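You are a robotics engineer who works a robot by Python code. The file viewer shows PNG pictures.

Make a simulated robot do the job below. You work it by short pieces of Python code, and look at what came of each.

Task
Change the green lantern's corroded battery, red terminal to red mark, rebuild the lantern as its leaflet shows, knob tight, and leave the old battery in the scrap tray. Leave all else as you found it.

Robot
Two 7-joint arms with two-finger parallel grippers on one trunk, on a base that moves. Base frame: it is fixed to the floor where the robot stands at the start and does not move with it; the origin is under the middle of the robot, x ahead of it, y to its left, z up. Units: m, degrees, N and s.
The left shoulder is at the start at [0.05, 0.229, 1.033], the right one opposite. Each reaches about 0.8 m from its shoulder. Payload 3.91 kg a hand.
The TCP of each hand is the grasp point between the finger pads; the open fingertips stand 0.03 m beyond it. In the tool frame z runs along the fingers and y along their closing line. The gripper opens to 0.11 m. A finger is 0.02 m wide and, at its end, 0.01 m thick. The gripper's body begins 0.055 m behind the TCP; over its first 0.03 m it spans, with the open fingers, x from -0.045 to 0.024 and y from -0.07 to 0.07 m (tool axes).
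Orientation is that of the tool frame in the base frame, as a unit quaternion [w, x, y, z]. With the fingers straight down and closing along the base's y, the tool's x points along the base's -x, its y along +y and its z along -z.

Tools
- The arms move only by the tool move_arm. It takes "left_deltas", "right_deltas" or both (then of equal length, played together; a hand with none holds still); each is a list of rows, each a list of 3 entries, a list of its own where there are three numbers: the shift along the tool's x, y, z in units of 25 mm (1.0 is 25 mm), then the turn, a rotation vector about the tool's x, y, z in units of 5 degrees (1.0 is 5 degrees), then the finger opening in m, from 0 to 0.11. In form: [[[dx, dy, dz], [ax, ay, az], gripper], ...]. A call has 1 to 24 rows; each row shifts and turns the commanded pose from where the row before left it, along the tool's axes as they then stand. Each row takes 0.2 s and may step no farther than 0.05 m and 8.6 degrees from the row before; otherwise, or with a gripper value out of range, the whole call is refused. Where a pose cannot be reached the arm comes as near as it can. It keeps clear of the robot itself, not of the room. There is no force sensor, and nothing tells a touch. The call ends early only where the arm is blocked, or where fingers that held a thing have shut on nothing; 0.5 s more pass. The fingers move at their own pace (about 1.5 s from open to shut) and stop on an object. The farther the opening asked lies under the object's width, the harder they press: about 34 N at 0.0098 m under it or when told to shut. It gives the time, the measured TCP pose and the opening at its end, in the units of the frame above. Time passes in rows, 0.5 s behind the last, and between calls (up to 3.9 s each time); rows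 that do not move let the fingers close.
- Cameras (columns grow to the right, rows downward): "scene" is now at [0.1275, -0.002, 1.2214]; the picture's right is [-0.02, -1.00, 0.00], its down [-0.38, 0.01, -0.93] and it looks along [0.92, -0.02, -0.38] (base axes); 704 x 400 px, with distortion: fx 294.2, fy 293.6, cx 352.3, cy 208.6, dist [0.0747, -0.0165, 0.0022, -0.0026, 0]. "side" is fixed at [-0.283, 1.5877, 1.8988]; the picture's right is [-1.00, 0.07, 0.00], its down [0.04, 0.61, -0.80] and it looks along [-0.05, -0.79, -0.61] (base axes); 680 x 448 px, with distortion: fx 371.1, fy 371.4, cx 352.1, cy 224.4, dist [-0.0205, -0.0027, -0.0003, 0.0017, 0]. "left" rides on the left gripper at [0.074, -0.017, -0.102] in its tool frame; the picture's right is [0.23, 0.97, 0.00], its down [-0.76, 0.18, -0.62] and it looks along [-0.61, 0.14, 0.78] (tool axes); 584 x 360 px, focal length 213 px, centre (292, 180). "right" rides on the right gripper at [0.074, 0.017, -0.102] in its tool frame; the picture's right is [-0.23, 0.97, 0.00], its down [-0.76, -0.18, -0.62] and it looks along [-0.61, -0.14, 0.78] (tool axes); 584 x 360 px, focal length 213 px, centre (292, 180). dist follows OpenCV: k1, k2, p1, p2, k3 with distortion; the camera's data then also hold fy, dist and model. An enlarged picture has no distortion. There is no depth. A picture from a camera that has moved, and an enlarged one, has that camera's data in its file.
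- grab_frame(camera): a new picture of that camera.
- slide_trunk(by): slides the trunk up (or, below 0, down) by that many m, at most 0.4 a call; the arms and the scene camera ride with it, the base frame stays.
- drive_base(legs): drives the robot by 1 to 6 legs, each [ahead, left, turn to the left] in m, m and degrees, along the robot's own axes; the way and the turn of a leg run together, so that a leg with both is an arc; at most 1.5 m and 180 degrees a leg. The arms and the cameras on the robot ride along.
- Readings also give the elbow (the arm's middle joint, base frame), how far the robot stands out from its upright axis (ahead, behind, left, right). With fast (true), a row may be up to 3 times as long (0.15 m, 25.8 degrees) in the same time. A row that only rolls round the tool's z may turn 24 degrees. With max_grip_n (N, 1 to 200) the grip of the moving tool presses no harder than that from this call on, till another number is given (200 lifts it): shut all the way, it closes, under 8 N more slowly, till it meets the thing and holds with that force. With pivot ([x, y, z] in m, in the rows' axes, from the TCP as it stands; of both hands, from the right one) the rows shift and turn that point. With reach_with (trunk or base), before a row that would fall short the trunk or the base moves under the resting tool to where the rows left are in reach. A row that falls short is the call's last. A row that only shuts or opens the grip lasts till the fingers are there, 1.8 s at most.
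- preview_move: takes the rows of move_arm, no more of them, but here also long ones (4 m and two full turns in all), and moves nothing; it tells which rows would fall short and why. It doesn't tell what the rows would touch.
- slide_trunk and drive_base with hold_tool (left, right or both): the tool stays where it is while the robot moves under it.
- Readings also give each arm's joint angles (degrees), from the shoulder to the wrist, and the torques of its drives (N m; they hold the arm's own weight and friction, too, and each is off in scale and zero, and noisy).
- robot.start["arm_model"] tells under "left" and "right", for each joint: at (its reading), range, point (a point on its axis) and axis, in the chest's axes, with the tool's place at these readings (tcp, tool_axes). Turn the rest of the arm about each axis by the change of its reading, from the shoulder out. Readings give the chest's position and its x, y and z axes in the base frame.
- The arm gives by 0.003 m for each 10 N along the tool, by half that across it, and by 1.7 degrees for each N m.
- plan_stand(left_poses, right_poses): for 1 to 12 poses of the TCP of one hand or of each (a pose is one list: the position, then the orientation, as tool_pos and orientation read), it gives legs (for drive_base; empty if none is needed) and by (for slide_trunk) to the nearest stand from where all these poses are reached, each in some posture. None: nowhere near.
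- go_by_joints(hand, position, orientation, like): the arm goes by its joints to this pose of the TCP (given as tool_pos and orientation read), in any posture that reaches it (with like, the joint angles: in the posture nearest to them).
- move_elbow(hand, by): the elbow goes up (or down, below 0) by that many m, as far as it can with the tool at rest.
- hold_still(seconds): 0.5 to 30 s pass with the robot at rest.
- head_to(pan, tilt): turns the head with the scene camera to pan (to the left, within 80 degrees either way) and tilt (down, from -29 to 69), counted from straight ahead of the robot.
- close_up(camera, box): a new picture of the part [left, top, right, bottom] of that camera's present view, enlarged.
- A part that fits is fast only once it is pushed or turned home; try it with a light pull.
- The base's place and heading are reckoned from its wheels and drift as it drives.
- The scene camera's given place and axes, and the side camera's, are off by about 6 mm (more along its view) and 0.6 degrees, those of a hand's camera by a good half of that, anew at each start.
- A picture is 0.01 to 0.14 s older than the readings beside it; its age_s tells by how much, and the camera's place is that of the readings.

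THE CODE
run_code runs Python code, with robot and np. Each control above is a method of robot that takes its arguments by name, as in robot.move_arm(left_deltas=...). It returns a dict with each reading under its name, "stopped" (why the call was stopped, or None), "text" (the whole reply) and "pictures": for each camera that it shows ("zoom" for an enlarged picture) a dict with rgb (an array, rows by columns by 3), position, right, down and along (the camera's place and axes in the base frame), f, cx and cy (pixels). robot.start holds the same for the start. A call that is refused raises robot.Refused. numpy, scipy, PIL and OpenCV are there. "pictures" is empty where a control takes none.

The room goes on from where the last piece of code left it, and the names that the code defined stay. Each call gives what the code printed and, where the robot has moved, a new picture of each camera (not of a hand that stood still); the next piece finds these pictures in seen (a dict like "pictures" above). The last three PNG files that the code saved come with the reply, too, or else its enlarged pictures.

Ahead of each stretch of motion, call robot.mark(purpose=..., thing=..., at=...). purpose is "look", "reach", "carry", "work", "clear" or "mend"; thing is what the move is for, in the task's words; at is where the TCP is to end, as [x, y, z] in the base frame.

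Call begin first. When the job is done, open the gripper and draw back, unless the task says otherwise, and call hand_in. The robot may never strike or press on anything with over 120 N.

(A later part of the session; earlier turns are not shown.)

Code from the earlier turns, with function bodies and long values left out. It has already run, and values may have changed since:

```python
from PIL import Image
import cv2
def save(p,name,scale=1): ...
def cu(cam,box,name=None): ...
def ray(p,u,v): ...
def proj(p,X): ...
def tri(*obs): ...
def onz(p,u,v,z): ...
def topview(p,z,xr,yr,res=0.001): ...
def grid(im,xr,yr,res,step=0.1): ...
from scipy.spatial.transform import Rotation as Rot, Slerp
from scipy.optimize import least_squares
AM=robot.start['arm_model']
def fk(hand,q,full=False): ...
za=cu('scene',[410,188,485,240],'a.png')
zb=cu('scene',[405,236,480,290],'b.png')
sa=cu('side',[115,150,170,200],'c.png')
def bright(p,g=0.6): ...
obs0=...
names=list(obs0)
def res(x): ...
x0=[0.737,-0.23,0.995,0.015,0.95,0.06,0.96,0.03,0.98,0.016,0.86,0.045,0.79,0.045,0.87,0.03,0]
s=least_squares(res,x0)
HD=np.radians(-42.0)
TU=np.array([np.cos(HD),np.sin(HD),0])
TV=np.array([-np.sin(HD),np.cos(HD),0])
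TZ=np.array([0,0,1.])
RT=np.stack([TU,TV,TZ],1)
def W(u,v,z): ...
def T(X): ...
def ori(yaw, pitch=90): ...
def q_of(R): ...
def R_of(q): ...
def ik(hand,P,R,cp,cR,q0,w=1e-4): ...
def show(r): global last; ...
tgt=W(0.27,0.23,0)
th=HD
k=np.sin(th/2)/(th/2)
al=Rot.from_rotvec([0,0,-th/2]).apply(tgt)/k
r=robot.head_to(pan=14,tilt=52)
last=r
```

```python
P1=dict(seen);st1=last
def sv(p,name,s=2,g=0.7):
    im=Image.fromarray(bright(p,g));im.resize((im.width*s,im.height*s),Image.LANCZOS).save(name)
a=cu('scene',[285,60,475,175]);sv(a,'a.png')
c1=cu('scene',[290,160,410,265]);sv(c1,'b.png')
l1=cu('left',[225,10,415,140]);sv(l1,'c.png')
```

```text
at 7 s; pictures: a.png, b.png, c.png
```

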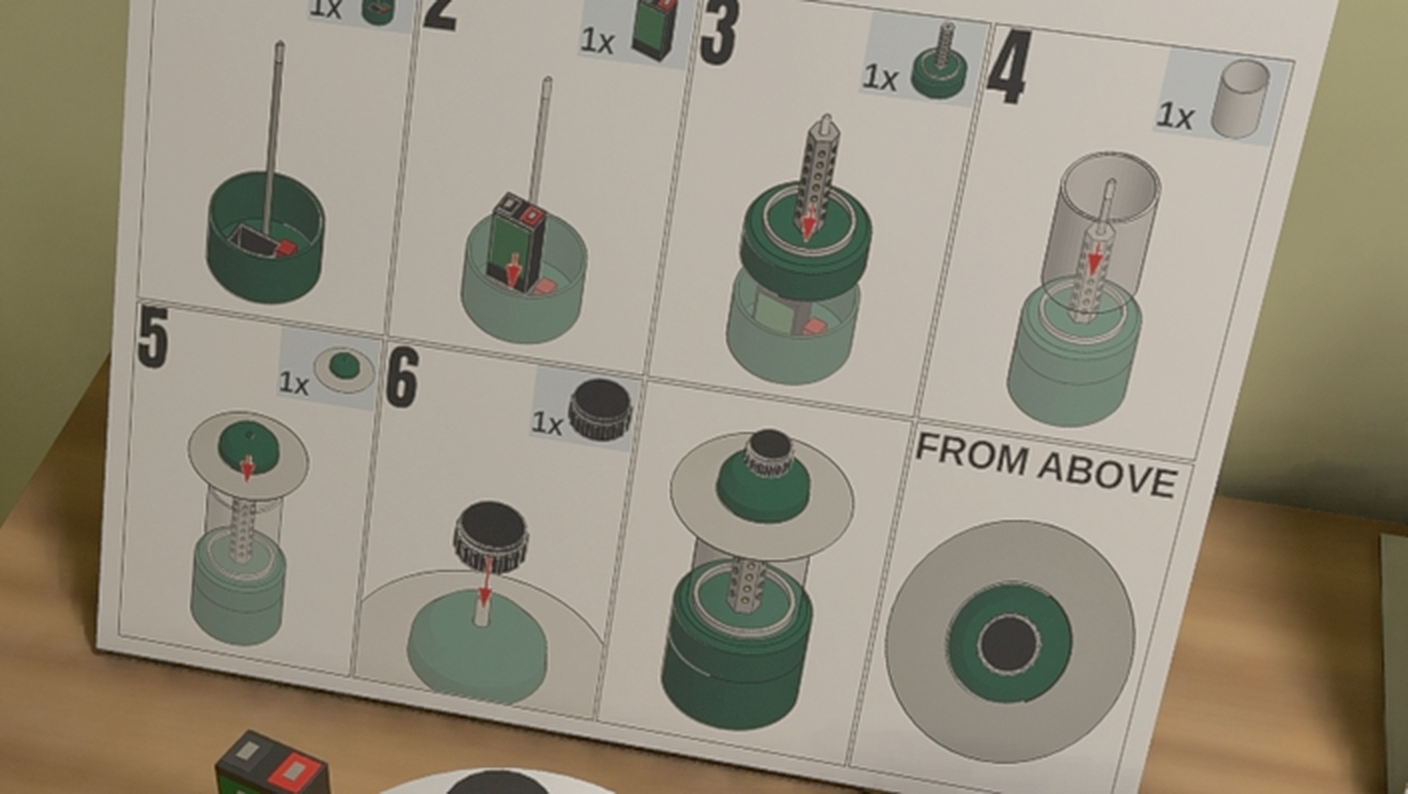

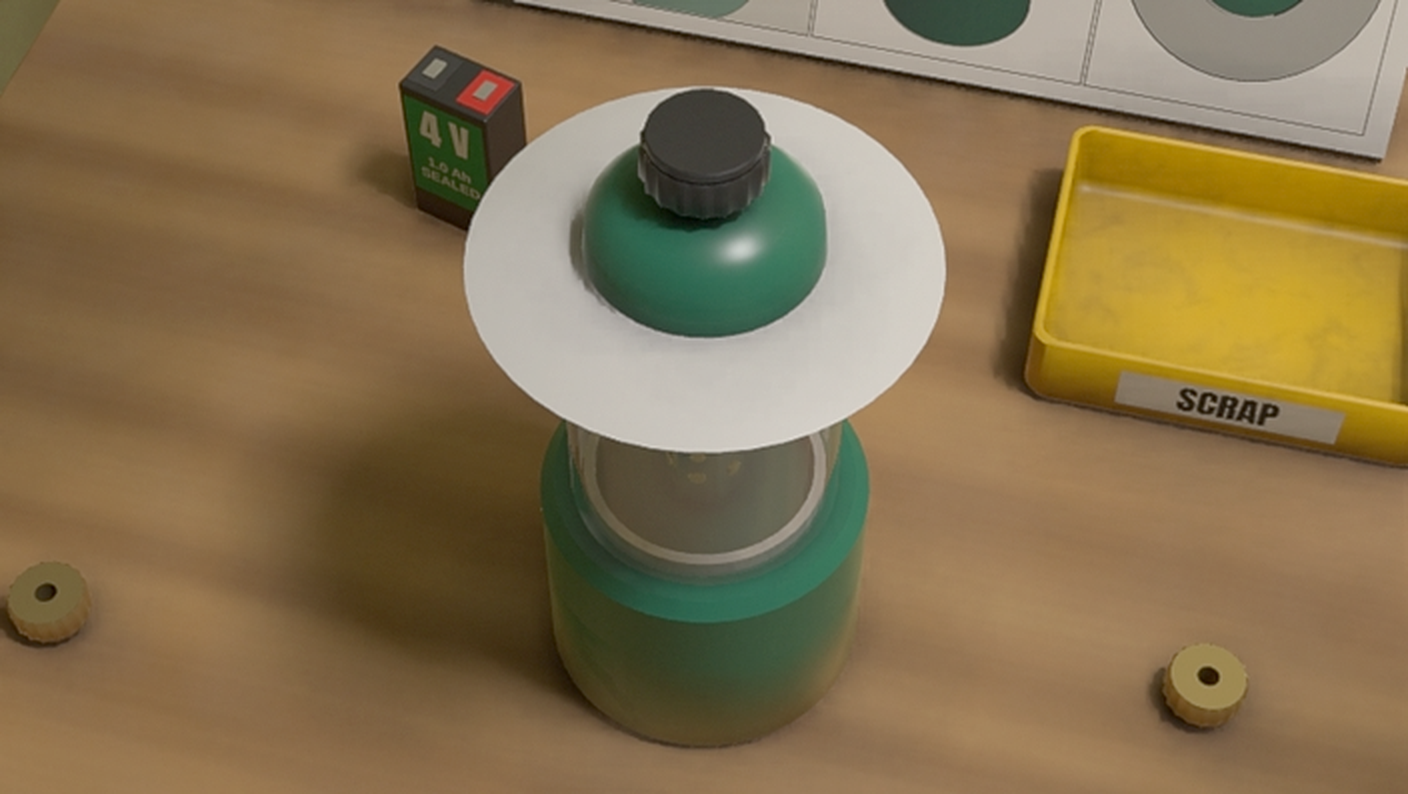

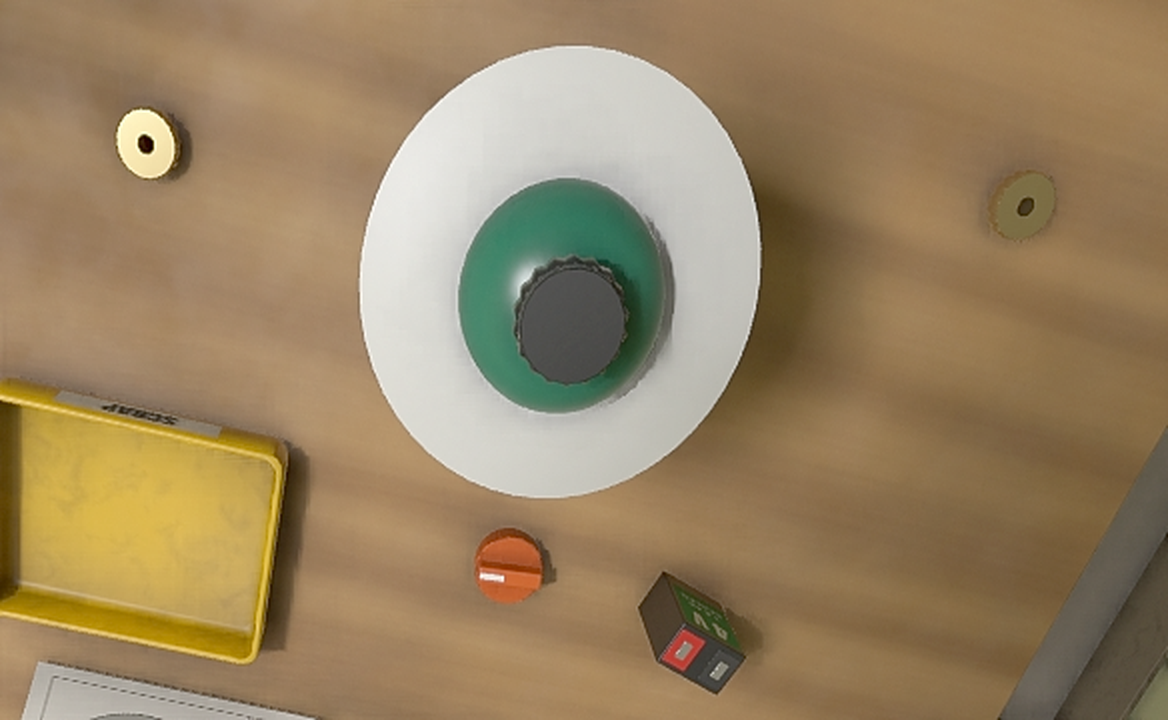

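```python
lfa=cu('left',[110,105,300,240]);sv(lfa,'a.png',g=0.55)
lfb=cu('left',[300,140,510,275]);sv(lfb,'b.png',g=0.55)
r1=cu('right',[390,0,584,125]);sv(r1,'c.png',g=0.9)
```

```text
at 7 s; pictures: a.png, b.png, c.png
```

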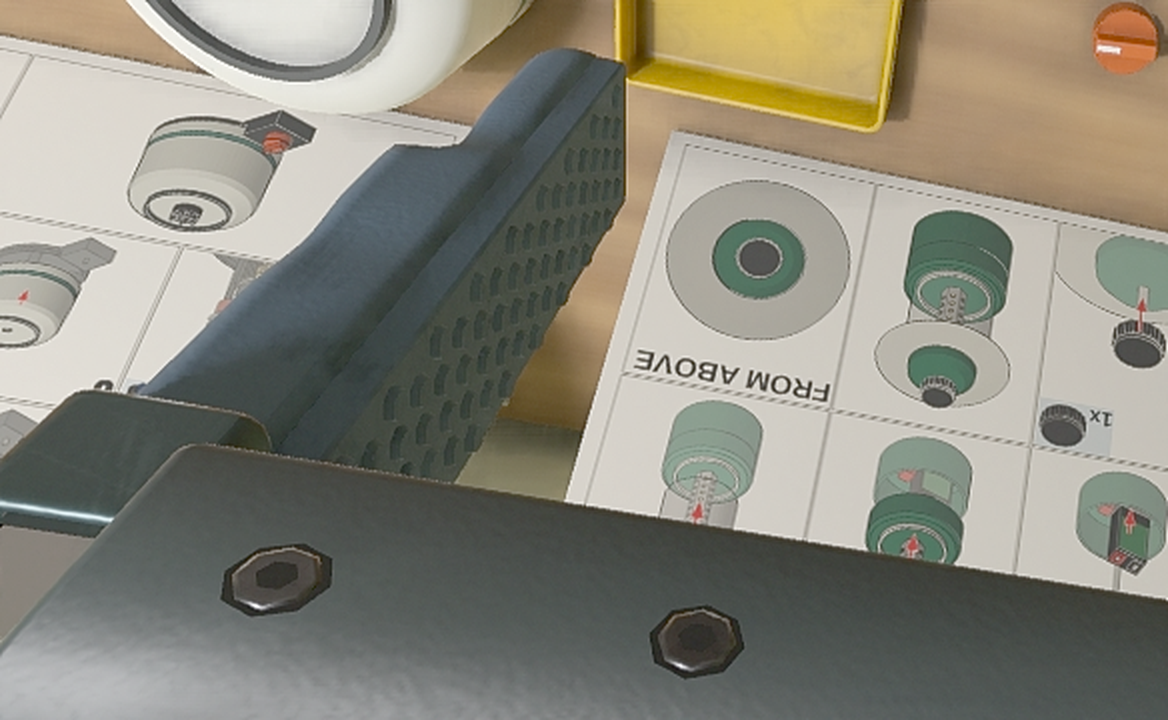

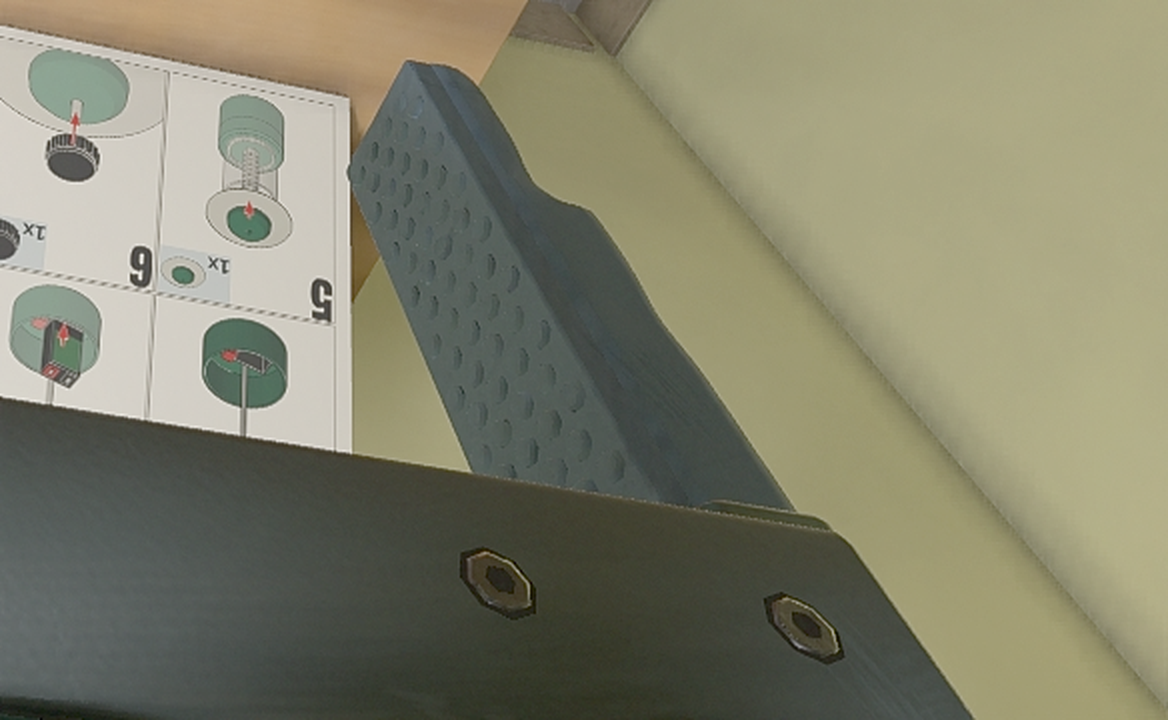

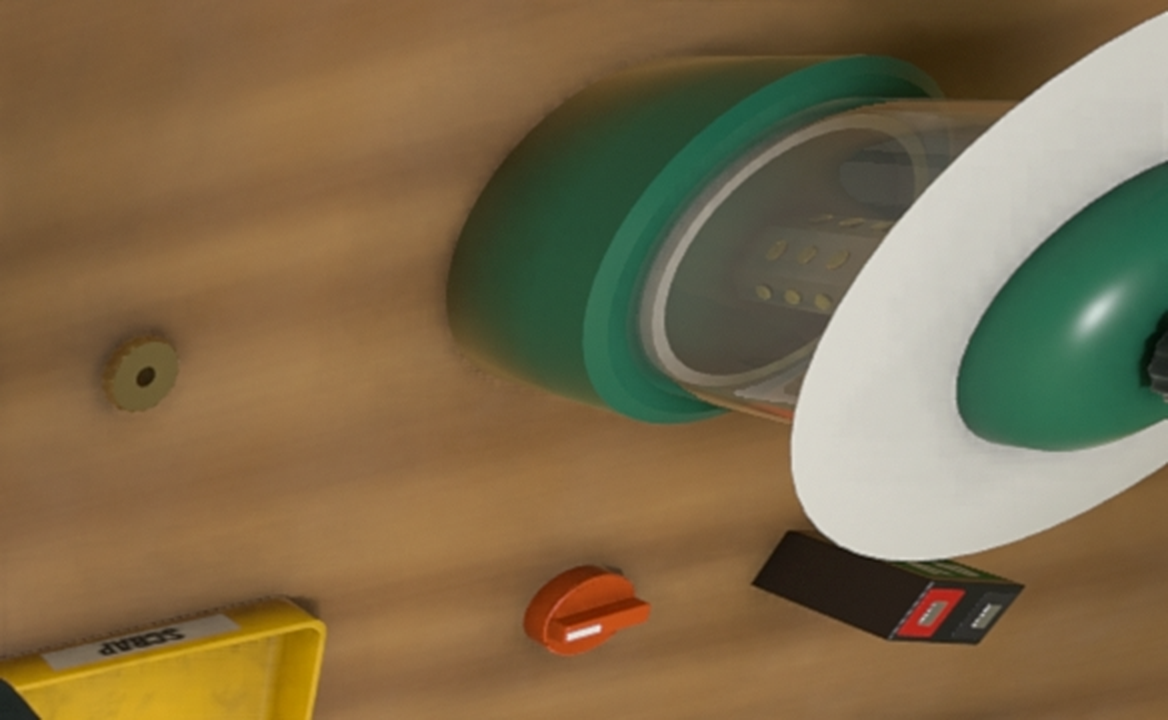

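```python
rfa=cu('right',[100,140,290,265]);sv(rfa,'a.png',g=0.45)
rfb=cu('right',[300,105,500,235]);sv(rfb,'b.png',g=0.45)
c2=cu('scene',[305,0,475,90]);sv(c2,'c.png',g=0.5)
```

```text
at 7 s; pictures: a.png, b.png, c.png
```

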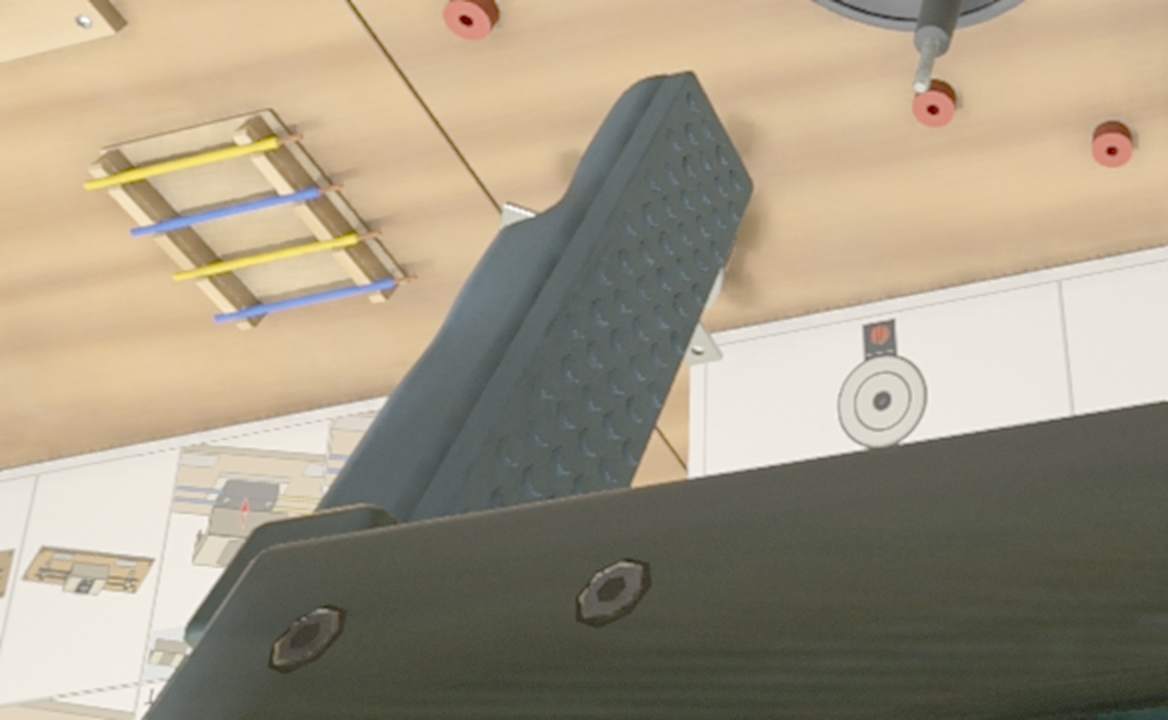

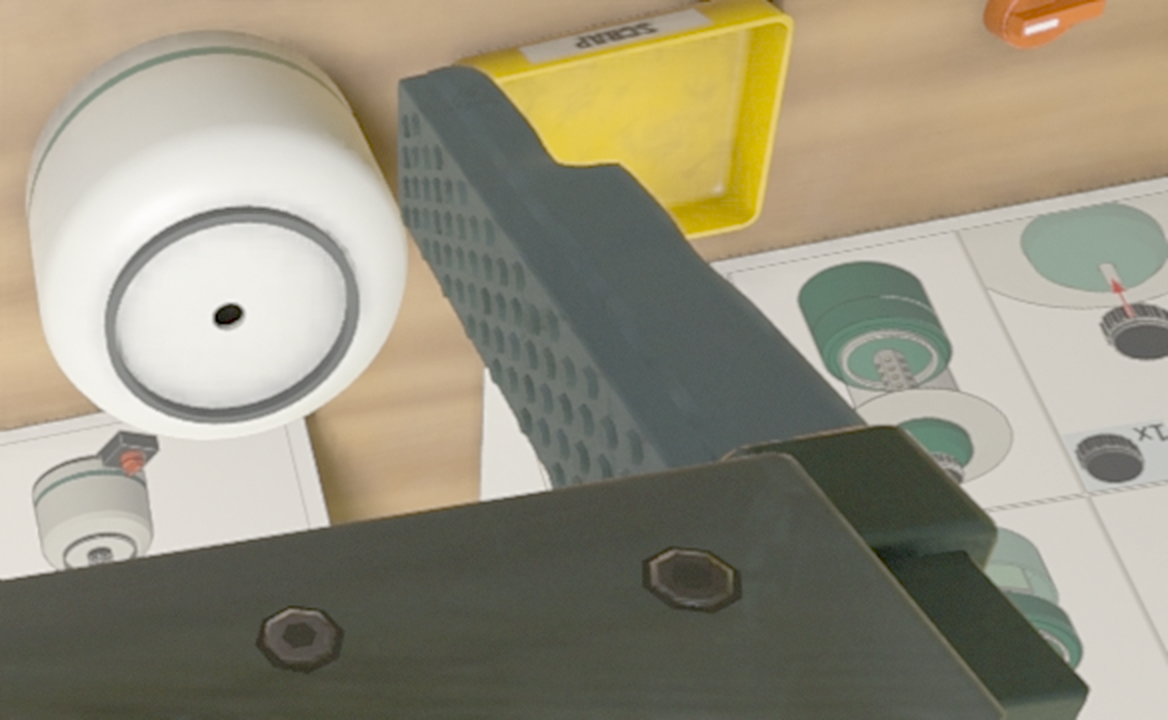

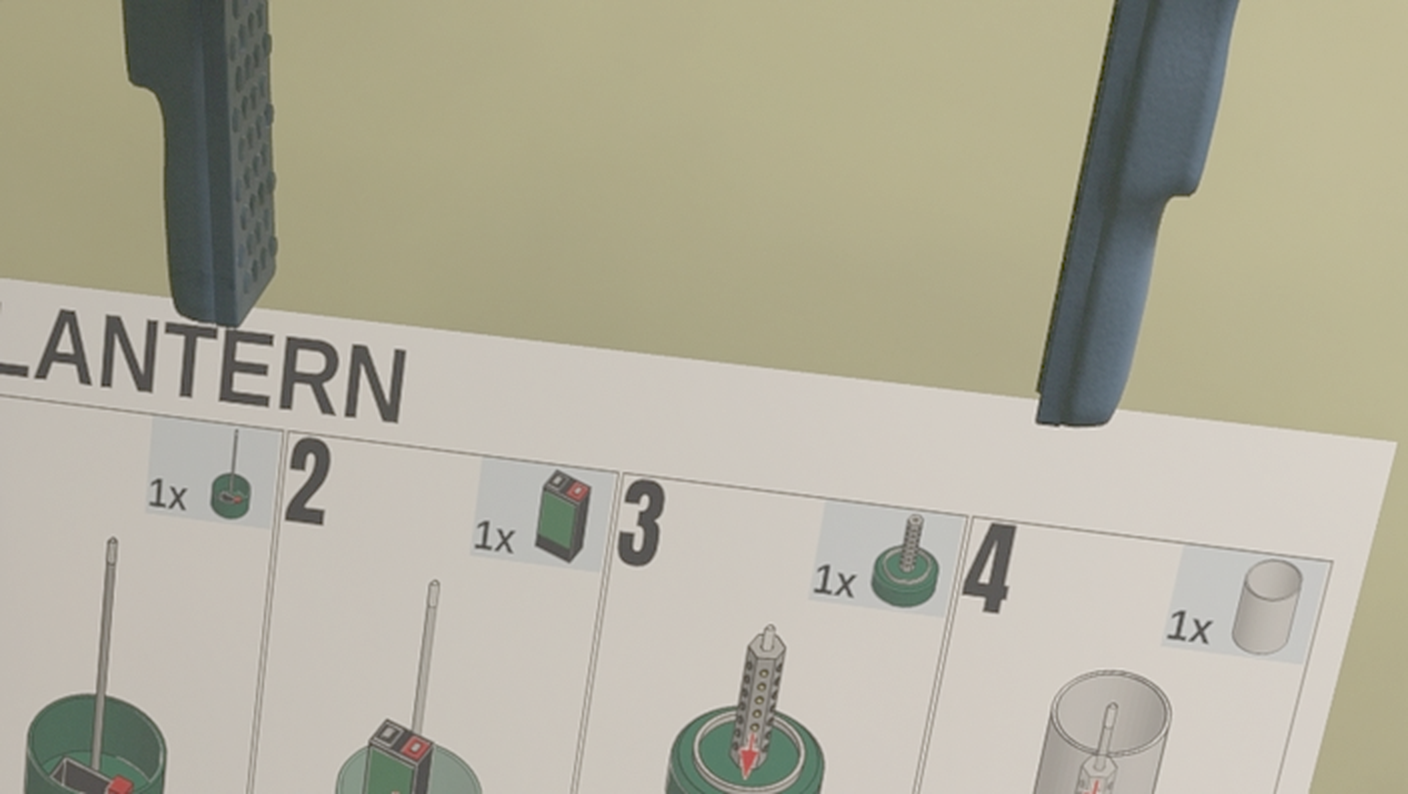

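```python
def tag(p,cam,st): p['cam']=cam;p['st']=st;return p
for p,c in [(a,'scene'),(c1,'scene'),(c2,'scene'),(l1,'left'),(lfa,'left'),(lfb,'left'),(r1,'right'),(rfa,'right'),(rfb,'right')]: tag(p,c,st1)
pa=a
rr=robot.close_up(camera='left',box=[0,0,100,100]);print([k for k in rr])
def cu(cam,box,name=None,g=0.7):
    z=robot.close_up(camera=cam,box=[int(b) for b in box])['pictures']['zoom'];tag(z,cam,last)
    if name: sv(z,name,g=g)
    return z
def pose(st,h): return np.array(st[h+'_tool_pos']),R_of(st[h+'_orientation'])
def camR(p):
    R=np.stack([p['right'],p['down'],p['along']],1);U_,_,V_=np.linalg.svd(R);return U_@V_
PAR={};PRI={}
def par(n,v,s=None):
    if n not in PAR:
        PAR[n]=np.atleast_1d(np.array(v,float));PRI[n]=(PAR[n].copy(),None if s is None else np.ones(len(PAR[n]))*s)
for c,sp,sr in [('scene',.005,.5),('left',.003,.3),('right',.003,.3)]: par('cam_'+c,np.zeros(6),np.r_[[sp]*3,[np.radians(sr)]*3])
par('fing',[0.01,0.0005,0.03],np.array([.0007,.0007,.0005]));par('screw',[0.024,0.026,0.046,-0.063],.01)
def key(p): return 'n_%s_%.1f'%(p['cam'],p['st']['time'])
def cpose(p,V=None,noise=True):
    V=V or PAR
    if 'R0' not in p: p['R0']=camR(p)
    e=V['cam_'+p['cam']]
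    if noise and key(p) in V: e=e+V[key(p)]
    return p['position']+p['R0']@e[:3],p['R0']@cv2.Rodrigues(e[3:])[0]
def fix(p,noise=True):
    o,R=cpose(p,noise=noise);q=dict(p);q.update(position=o,right=R[:,0],down=R[:,1],along=R[:,2]);return q
OBS=[]
def ob(p,kind,name,uv,s=2.0):
    par(key(p),np.zeros(6),np.r_[[.0004]*3,[np.radians(.1)]*3]);OBS.append((p,kind,name,np.array(uv,float)/2,s/2))
def resid(V,detail=False):
    out=[];cache={}
    for p,kind,name,uv,s in OBS:
        nz=not(kind in('f','s') and name[0]==p['cam'])
        if (id(p),nz) not in cache: cache[id(p),nz]=cpose(p,V,nz)
        o,R=cache[id(p),nz]
        if kind=='c':
            ax=V[name[0]];z,r_=V[name[1]]
            d=np.c_[(uv[:,0]-p['cx'])/p['f'],(uv[:,1]-p['cy'])/p['f'],np.ones(len(uv))]@R.T
            t=(z-o[2])/d[:,2];X=T(o+d*t[:,None]);dd=X[:,:2]-ax;rho=np.linalg.norm(dd,axis=1)
            n=np.c_[dd/rho[:,None],np.zeros(len(uv))]@RT.T
            g_=(n-np.outer((n*d).sum(1)/d[:,2],TZ))@R[:,:2]*t[:,None]/p['f']
            e=(rho-r_)/np.linalg.norm(g_,axis=1)/s
        else:
            if kind=='p': X=RT@V[name]
            else:
                h=name[0]
                if ('pose',h) not in p: p['pose',h]=pose(p['st'],h)
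                P,Rh=p['pose',h]
                if kind=='f': f=V['fing'];X=P+Rh@np.array([name[1]*f[0],name[2]*(p['st'][h+'_opening']/2+f[1]),f[2]])
                else: f=V['screw'];X=P+Rh@np.array([f[0],name[2]*f[name[1]],f[3]])
            c=(X-o)@R;e=(np.array([c[0]/c[2]*p['f']+p['cx'],c[1]/c[2]*p['f']+p['cy']])-uv)/s
        if detail and np.sqrt(np.mean(e**2))>detail: print(key(p),kind,name,e.round(1))
        out.append(e)
    for n,(v,s) in PRI.items():
        if s is not None: out.append((V[n]-v)/s)
    return np.concatenate(out)
def solve(showp=None,free=None):
    ns=free or list(PAR);ix=np.cumsum([0]+[len(PAR[n]) for n in ns])
    un=lambda x:{**PAR,**{n:x[ix[i]:ix[i+1]] for i,n in enumerate(ns)}}
    s=least_squares(lambda x:resid(un(x)),np.concatenate([PAR[n] for n in ns]),x_scale=1e-3,loss='soft_l1',f_scale=2,max_nfev=30)
    PAR.update(un(s.x));sd=np.sqrt(np.diag(np.linalg.pinv(s.jac.T@s.jac)))
    print('rms',np.sqrt(np.mean(s.fun**2)).round(2));resid(PAR,1.5)
    for i,n in enumerate(ns):
        if (showp is None and not n.startswith('n_')) or (showp and n in showp): print(n,PAR[n],'+-',sd[ix[i]:ix[i+1]])
for p,h,sy,a_,b_,so,si in [(lfa,'left',-1,(625,64),(625,203),(277,579),(697,642)),(lfb,'left',1,(409,60),(351,160),(805,628),(498,583)),(rfa,'right',-1,(692,71),(753,184),(307,638),(613,592)),(rfb,'right',1,(399,80),(399,208),(692,579),(300,638))]:
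    ob(p,'f',(h,1,sy),a_,3);ob(p,'f',(h,-1,sy),b_,3);ob(p,'s',(h,2,sy),so);ob(p,'s',(h,1,sy),si)
ob(c2,'f',('left',1,1),(238,327),5);ob(c2,'f',('left',-1,1),(275,275),5);ob(c2,'f',('left',1,-1),(1037,423),5)
def pt(n,*os,s=2.0):
    if n not in PAR: par(n,T(tri(*[(fix(p),u/2,v/2) for p,u,v in os])[0]))
    for p,u,v in os: ob(p,'p',n,(u,v),s)
pt('nut1',(c1,46,592),(l1,1026,207));pt('nut2',(c1,1208,676),(l1,146,144),(r1,146,377))
pt('bred',(c1,486,92),(l1,683,651),(r1,932,612));pt('bblk',(c1,435,69),(l1,719,670),(r1,986,616))
pt('orange',(l1,492,578),(r1,583,633))
pt('lf1',(lfa,758,258),(pa,1009,643));pt('lf2',(lfa,686,144),(c1,1361,135));pt('lf3',(lfb,338,106),(pa,118,635))
par('ax',[0.702,0.323]);par('brim',[0.952,0.058]);par('ktop',[0.995,0.015]);par('shoulder',[0.86,0.044]);par('bottom',[0.79,0.044]);par('dome',[0.958,0.029])
ob(c1,'c',('ax','brim'),[(464,263),(946,263),(705,452)],3);ob(l1,'c',('ax','brim'),[(360,285),(762,255),(575,45),(550,498)],3);ob(r1,'c',('ax','brim'),[(791,450),(915,560)],3)
ob(c1,'c',('ax','ktop'),[(644,135),(766,135),(705,89),(705,182)],3);ob(l1,'c',('ax','ktop'),[(521,328),(625,322),(576,267),(569,382)],3)
ob(c1,'c',('ax','shoulder'),[(541,487),(870,487),(705,623)],3);ob(r1,'c',('ax','shoulder'),[(583,335),(665,423),(870,56)],3)
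ob(c1,'c',('ax','bottom'),[(705,746),(600,707),(810,707)],4);ob(r1,'c',('ax','bottom'),[(446,295),(560,108)],4)
ob(c1,'c',('ax','dome'),[(705,337),(584,240),(827,240)],3);ob(l1,'c',('ax','dome'),[(459,302),(568,178),(555,412)],3);ob(r1,'c',('ax','dome'),[(957,395)],3)
solve()
Image.new('RGB',(8,8)).save('a.png')
```

```text
['stopped', 'text', '3.60 times; it has an f, cx and cy of its own', 'pictures']
rms 0.43
n_left_6.8 f ('left', -1, -1) [-0.  -2.2]
n_left_6.8 f ('left', -1, 1) [-0.2  2.4]
cam_scene [ 0.0001  0.0008 -0.0055  0.0029  0.0029 -0.0064] +- [0.0015 0.0018 0.0017 0.004  0.0034 0.0033]
cam_left [-0.001   0.0005 -0.0005  0.0014 -0.0025 -0.0011] +- [0.0004 0.0006 0.001  0.0031 0.0022 0.0015]
cam_right [ 0.0021 -0.0003 -0.0044  0.0014  0.0017  0.003 ] +- [0.0004 0.0006 0.0011 0.0031 0.0024 0.0014]
fing [0.0092 0.0005 0.0301] +- [0.0002 0.0004 0.0005]
screw [ 0.0228  0.0251  0.0458 -0.0631] +- [0.0007 0.0003 0.0006 0.0009]
nut1 [0.6717 0.5072 0.7948] +- [0.0018 0.0022 0.0038]
nut2 [0.7218 0.167  0.7948] +- [0.0016 0.0009 0.0029]
bred [0.8562 0.4221 0.8445] +- [0.0022 0.0019 0.0034]
bblk [0.8623 0.4412 0.8447] +- [0.0023 0.002  0.0034]
orange [0.8566 0.3358 0.8043] +- [0.0023 0.0017 0.0037]
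lf1 [0.9836 0.1826 0.8438] +- [0.0046 0.0013 0.0051]
lf2 [0.9541 0.1343 0.7947] +- [0.0042 0.0015 0.0053]
lf3 [0.9635 0.5343 0.7945] +- [0.0047 0.0036 0.0059]
ax [0.7166 0.3163] +- [0.0012 0.0008]
brim [0.946 0.059] +- [0.0019 0.0004]
ktop [0.9891 0.0141] +- [0.0017 0.0003]
shoulder [0.8509 0.0457] +- [0.0025 0.0004]
bottom [0.7799 0.0436] +- [0.0072 0.0033]
dome [0.952  0.0299] +- [0.0019 0.0004]
at 7 s; pictures: a.png
```

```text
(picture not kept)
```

```python
CMD={h:[*pose(last,h),0.11] for h in('left','right')}
def path(h,wps,v=0.04,w=8.0,ramp=2.0,n=None):
    # wps: (uvz, R or None, opening or None, blend radius, [speed per row]); returns sampled poses
    P=[CMD[h][0]];R=[CMD[h][1]];G=[CMD[h][2]];B=[0];Vs=[]
    for wp in wps:
        wp=list(wp)+[None]*(5-len(wp))
        P.append(P[-1] if wp[0] is None else W(*wp[0]));R.append(R[-1] if wp[1] is None else wp[1]);G.append(G[-1] if wp[2] is None else wp[2]);B.append(wp[3] or 0);Vs.append(wp[4] or v)
    L=[np.linalg.norm(P[i+1]-P[i]) for i in range(len(wps))]
    C=[max(L[i]/Vs[i],np.degrees(Rot.from_matrix(R[i].T@R[i+1]).magnitude())/w,1e-3) for i in range(len(wps))]
    S=np.r_[0,np.cumsum(C)];sl=Slerp(S,Rot.from_matrix(np.array(R)));P=np.array(P)
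    lin=lambda s:np.array([np.interp(s,S,P[:,k]) for k in range(3)])
    def at(s):
        for i in range(1,len(wps)):
            if B[i]>0:
                s0=S[i]-C[i-1]*min(.5,B[i]/max(L[i-1],1e-9));s1=S[i]+C[i]*min(.5,B[i]/max(L[i],1e-9))
                if s0<s<s1:
                    tt=np.linspace(0,1,101);t=np.interp(s,(1-tt)**2*s0+2*tt*(1-tt)*S[i]+tt**2*s1,tt)
                    return (1-t)**2*lin(s0)+2*t*(1-t)*P[i]+t*t*lin(s1)
        return lin(s)
    N=n or int(np.ceil(S[-1]+min(ramp,max(1,S[-1]))))
    ra=min(ramp,N/2);tt=np.linspace(0,N,N*20+1);ve=np.minimum(1,np.minimum(tt,N-tt)/ra);cs=np.r_[0,np.cumsum((ve[1:]+ve[:-1])/2)];ss=(cs/cs[-1]*S[-1])[20::20]
    return [(at(s),sl(min(s,S[-1])).as_matrix(),float(np.interp(s,S,G))) for s in ss]
def rows(h,ps):
    P,R,_=CMD[h];out=[]
    for p,r,g in ps:
        out.append([(R.T@(p-P)/0.025).tolist(),(np.degrees(Rot.from_matrix(R.T@r).as_rotvec())/5).tolist(),float(np.clip(g,0,0.11))]);P,R=p,r
    return out
def prev(**ps):
    kw={}
    for h,p in ps.items():
        if len(p)>24: p=[p[int(i)] for i in np.linspace(0,len(p)-1,24).round()]
        kw[h+'_deltas']=rows(h,p)
    print(robot.preview_move(**kw)['text'])
def go(left=None,right=None,quiet=False,**kw):
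    global last
    ps={h:p for h,p in(('left',left),('right',right)) if p}
    N=max(len(p) for p in ps.values())
    for h in ps: ps[h]=ps[h]+[ps[h][-1]]*(N-len(ps[h]))
    for i in range(0,N,24):
        r=robot.move_arm(**{h+'_deltas':rows(h,p[i:i+24]) for h,p in ps.items()},**kw)
        for h,p in ps.items(): CMD[h]=list(p[i:i+24][-1])
        last=r
        if r['stopped']: print(r['text']);raise RuntimeError('stopped')
    if not quiet: rep(list(ps))
    return r
def rep(hs=('left','right')):
    r=last
    for h in hs:
        P,R=pose(r,h)
        print('t',r['time'],h,'uvz',T(P),'err mm',(T(P-CMD[h][0])*1e3).round(1),'deg',T(np.degrees(Rot.from_matrix(R@CMD[h][1].T).as_rotvec())).round(2),'open',r[h+'_opening'],'\n    q',r[h+'_joint angles'],'tau',r[h+'_joint torques'])
ZT=0.784
ax=PAR['ax'].copy()
RH=ori(80,20);zh=T(RH[:,2]);con=np.r_[ax,ZT+0.025]
pre=con-0.10*zh+[0,0,0.012]
pr=path('right',[(pre,RH)]);print(len(pr),pre)
pl=path('left',[(np.r_[ax,1.05],ori(128),0.05)],n=len(pr))
prev(left=pl,right=pr)
cp=np.array(last['chest position']);cR=np.array(last['chest axes']).T
def sim(h,ps,every=3):
    q=np.array(last[h+'_joint angles']);cp=np.array(last['chest position']);cR=np.array(last['chest axes']).T
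    for i,(p,r,g) in enumerate(ps):
        q,e=ik(h,p,r,cp,cR,q)
        if i%every==0 or i==len(ps)-1 or e>0.005:
            pts=fk(h,q,True)[2];print(i,T(p).round(3),q.round(),round(e,3),'elbow',T(cp+cR@pts[3]).round(2),'wrist',T(cp+cR@pts[5]).round(2))
sim('right',pr);sim('left',pl,8)
```

```text
17 [0.7003 0.2238 0.8552]
every row is in reach
0 [ 0.656 -0.055  1.164] [  91.   58.  -64.  111.  -78.  114. -122.] 0.0 elbow [ 0.49 -0.27  1.22] wrist [ 0.66 -0.06  1.35]
3 [ 0.664 -0.003  1.106] [  83.   55.  -66.  108.  -74.  102. -106.] 0.0 elbow [ 0.5  -0.26  1.2 ] wrist [ 0.69 -0.05  1.29]
6 [0.673 0.054 1.043] [ 72.  52. -68. 106. -71.  85. -93.] 0.0 elbow [ 0.5  -0.25  1.16] wrist [ 0.71 -0.04  1.21]
9 [0.682 0.11  0.981] [ 61.  48. -69. 102. -71.  67. -84.] 0.0 elbow [ 0.5  -0.24  1.11] wrist [ 0.71 -0.02  1.11]
12 [0.691 0.167 0.918] [ 48.  42. -70.  97. -69.  47. -78.] 0.0 elbow [ 0.49 -0.21  1.06] wrist [0.7  0.   1.02]
15 [0.7   0.219 0.86 ] [ 36.  33. -67.  89. -65.  32. -78.] 0.0 elbow [ 0.47 -0.17  1.  ] wrist [0.67 0.04 0.93]
16 [0.7   0.224 0.855] [ 35.  32. -67.  88. -65.  31. -78.] 0.0 elbow [ 0.47 -0.16  0.99] wrist [0.67 0.05 0.92]
0 [0.731 0.283 1.233] [ 111.   21.  -80.   81.  -73.  109. -116.] 0.0 elbow [0.6  0.53 1.32] wrist [0.73 0.28 1.42]
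8 [0.723 0.3   1.137] [ 100.   28.  -83.   94.  -80.  101. -139.] 0.0 elbow [0.6  0.57 1.27] wrist [0.72 0.3  1.33]
16 [0.717 0.316 1.05 ] [  92.   33.  -87.  101.  -88.   94. -162.] 0.0 elbow [0.59 0.59 1.22] wrist [0.72 0.32 1.24]
at 7 s; pictures: scene, side
```

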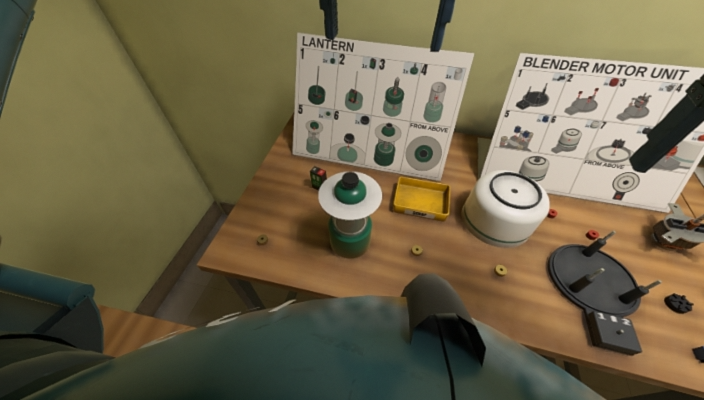

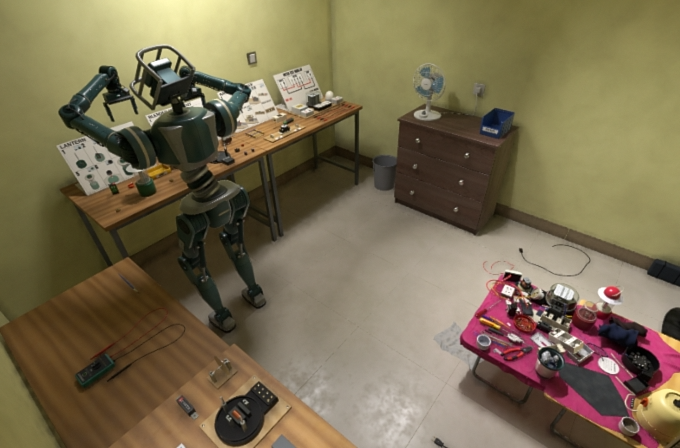

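```python
def mark(purpose,thing,uvz): robot.mark(purpose=purpose,thing=thing,at=[float(x) for x in W(*uvz)])
mark('reach','lantern base and knob',pre)
go(left=pl,right=pr);print(last['chest position'],last['right_elbow'],last['left_elbow'])
def cuat(cam,uvz,half,name=None,g=0.7):
    p=robot.grab_frame(camera=cam)['pictures'][cam];H,Wd=p['rgb'].shape[:2]
    u,v=proj(p,W(*uvz))[0];hv=half*H/Wd
    u=np.clip(u,half,Wd-half);v=np.clip(v,hv,H-hv)
    return cu(cam,[u-half,v-hv,u+half,v+hv],name,g)
l2=cuat('left',np.r_[ax,0.97],150,'a.png')
r2=cuat('right',np.r_[ax,0.82],110,'b.png')
c3=cuat('scene',np.r_[ax-[0,0.03],0.93],130,'c.png')
```

```text
t 10.7 left uvz [0.7164 0.3164 1.0498] err mm [-0.3  0.1 -0.2] deg [-0.01 -0.11  0.19] open 0.0507 
    q [96.9, 32.5, -93.9, 101.2, -84.5, 88.7, -162.0] tau [14.88, -0.02, 6.4, -1.01, 0.02, 0.12, 0.09]
t 10.7 right uvz [0.6996 0.2225 0.8542] err mm [-0.7 -1.3 -1. ] deg [-0.34  0.23  0.22] open 0.11 
    q [39.1, 33.5, -72.8, 88.0, -58.2, 27.6, -81.5] tau [11.65, -0.17, 4.42, 4.4, 0.31, -0.1, 0.07]
[0.3428, -0.0149, 1.2123] [0.242, -0.4473, 1.0092] [0.8373, 0.0421, 1.2439]
at 11 s; pictures: scene, right, left, side, a.png, b.png, c.png
```

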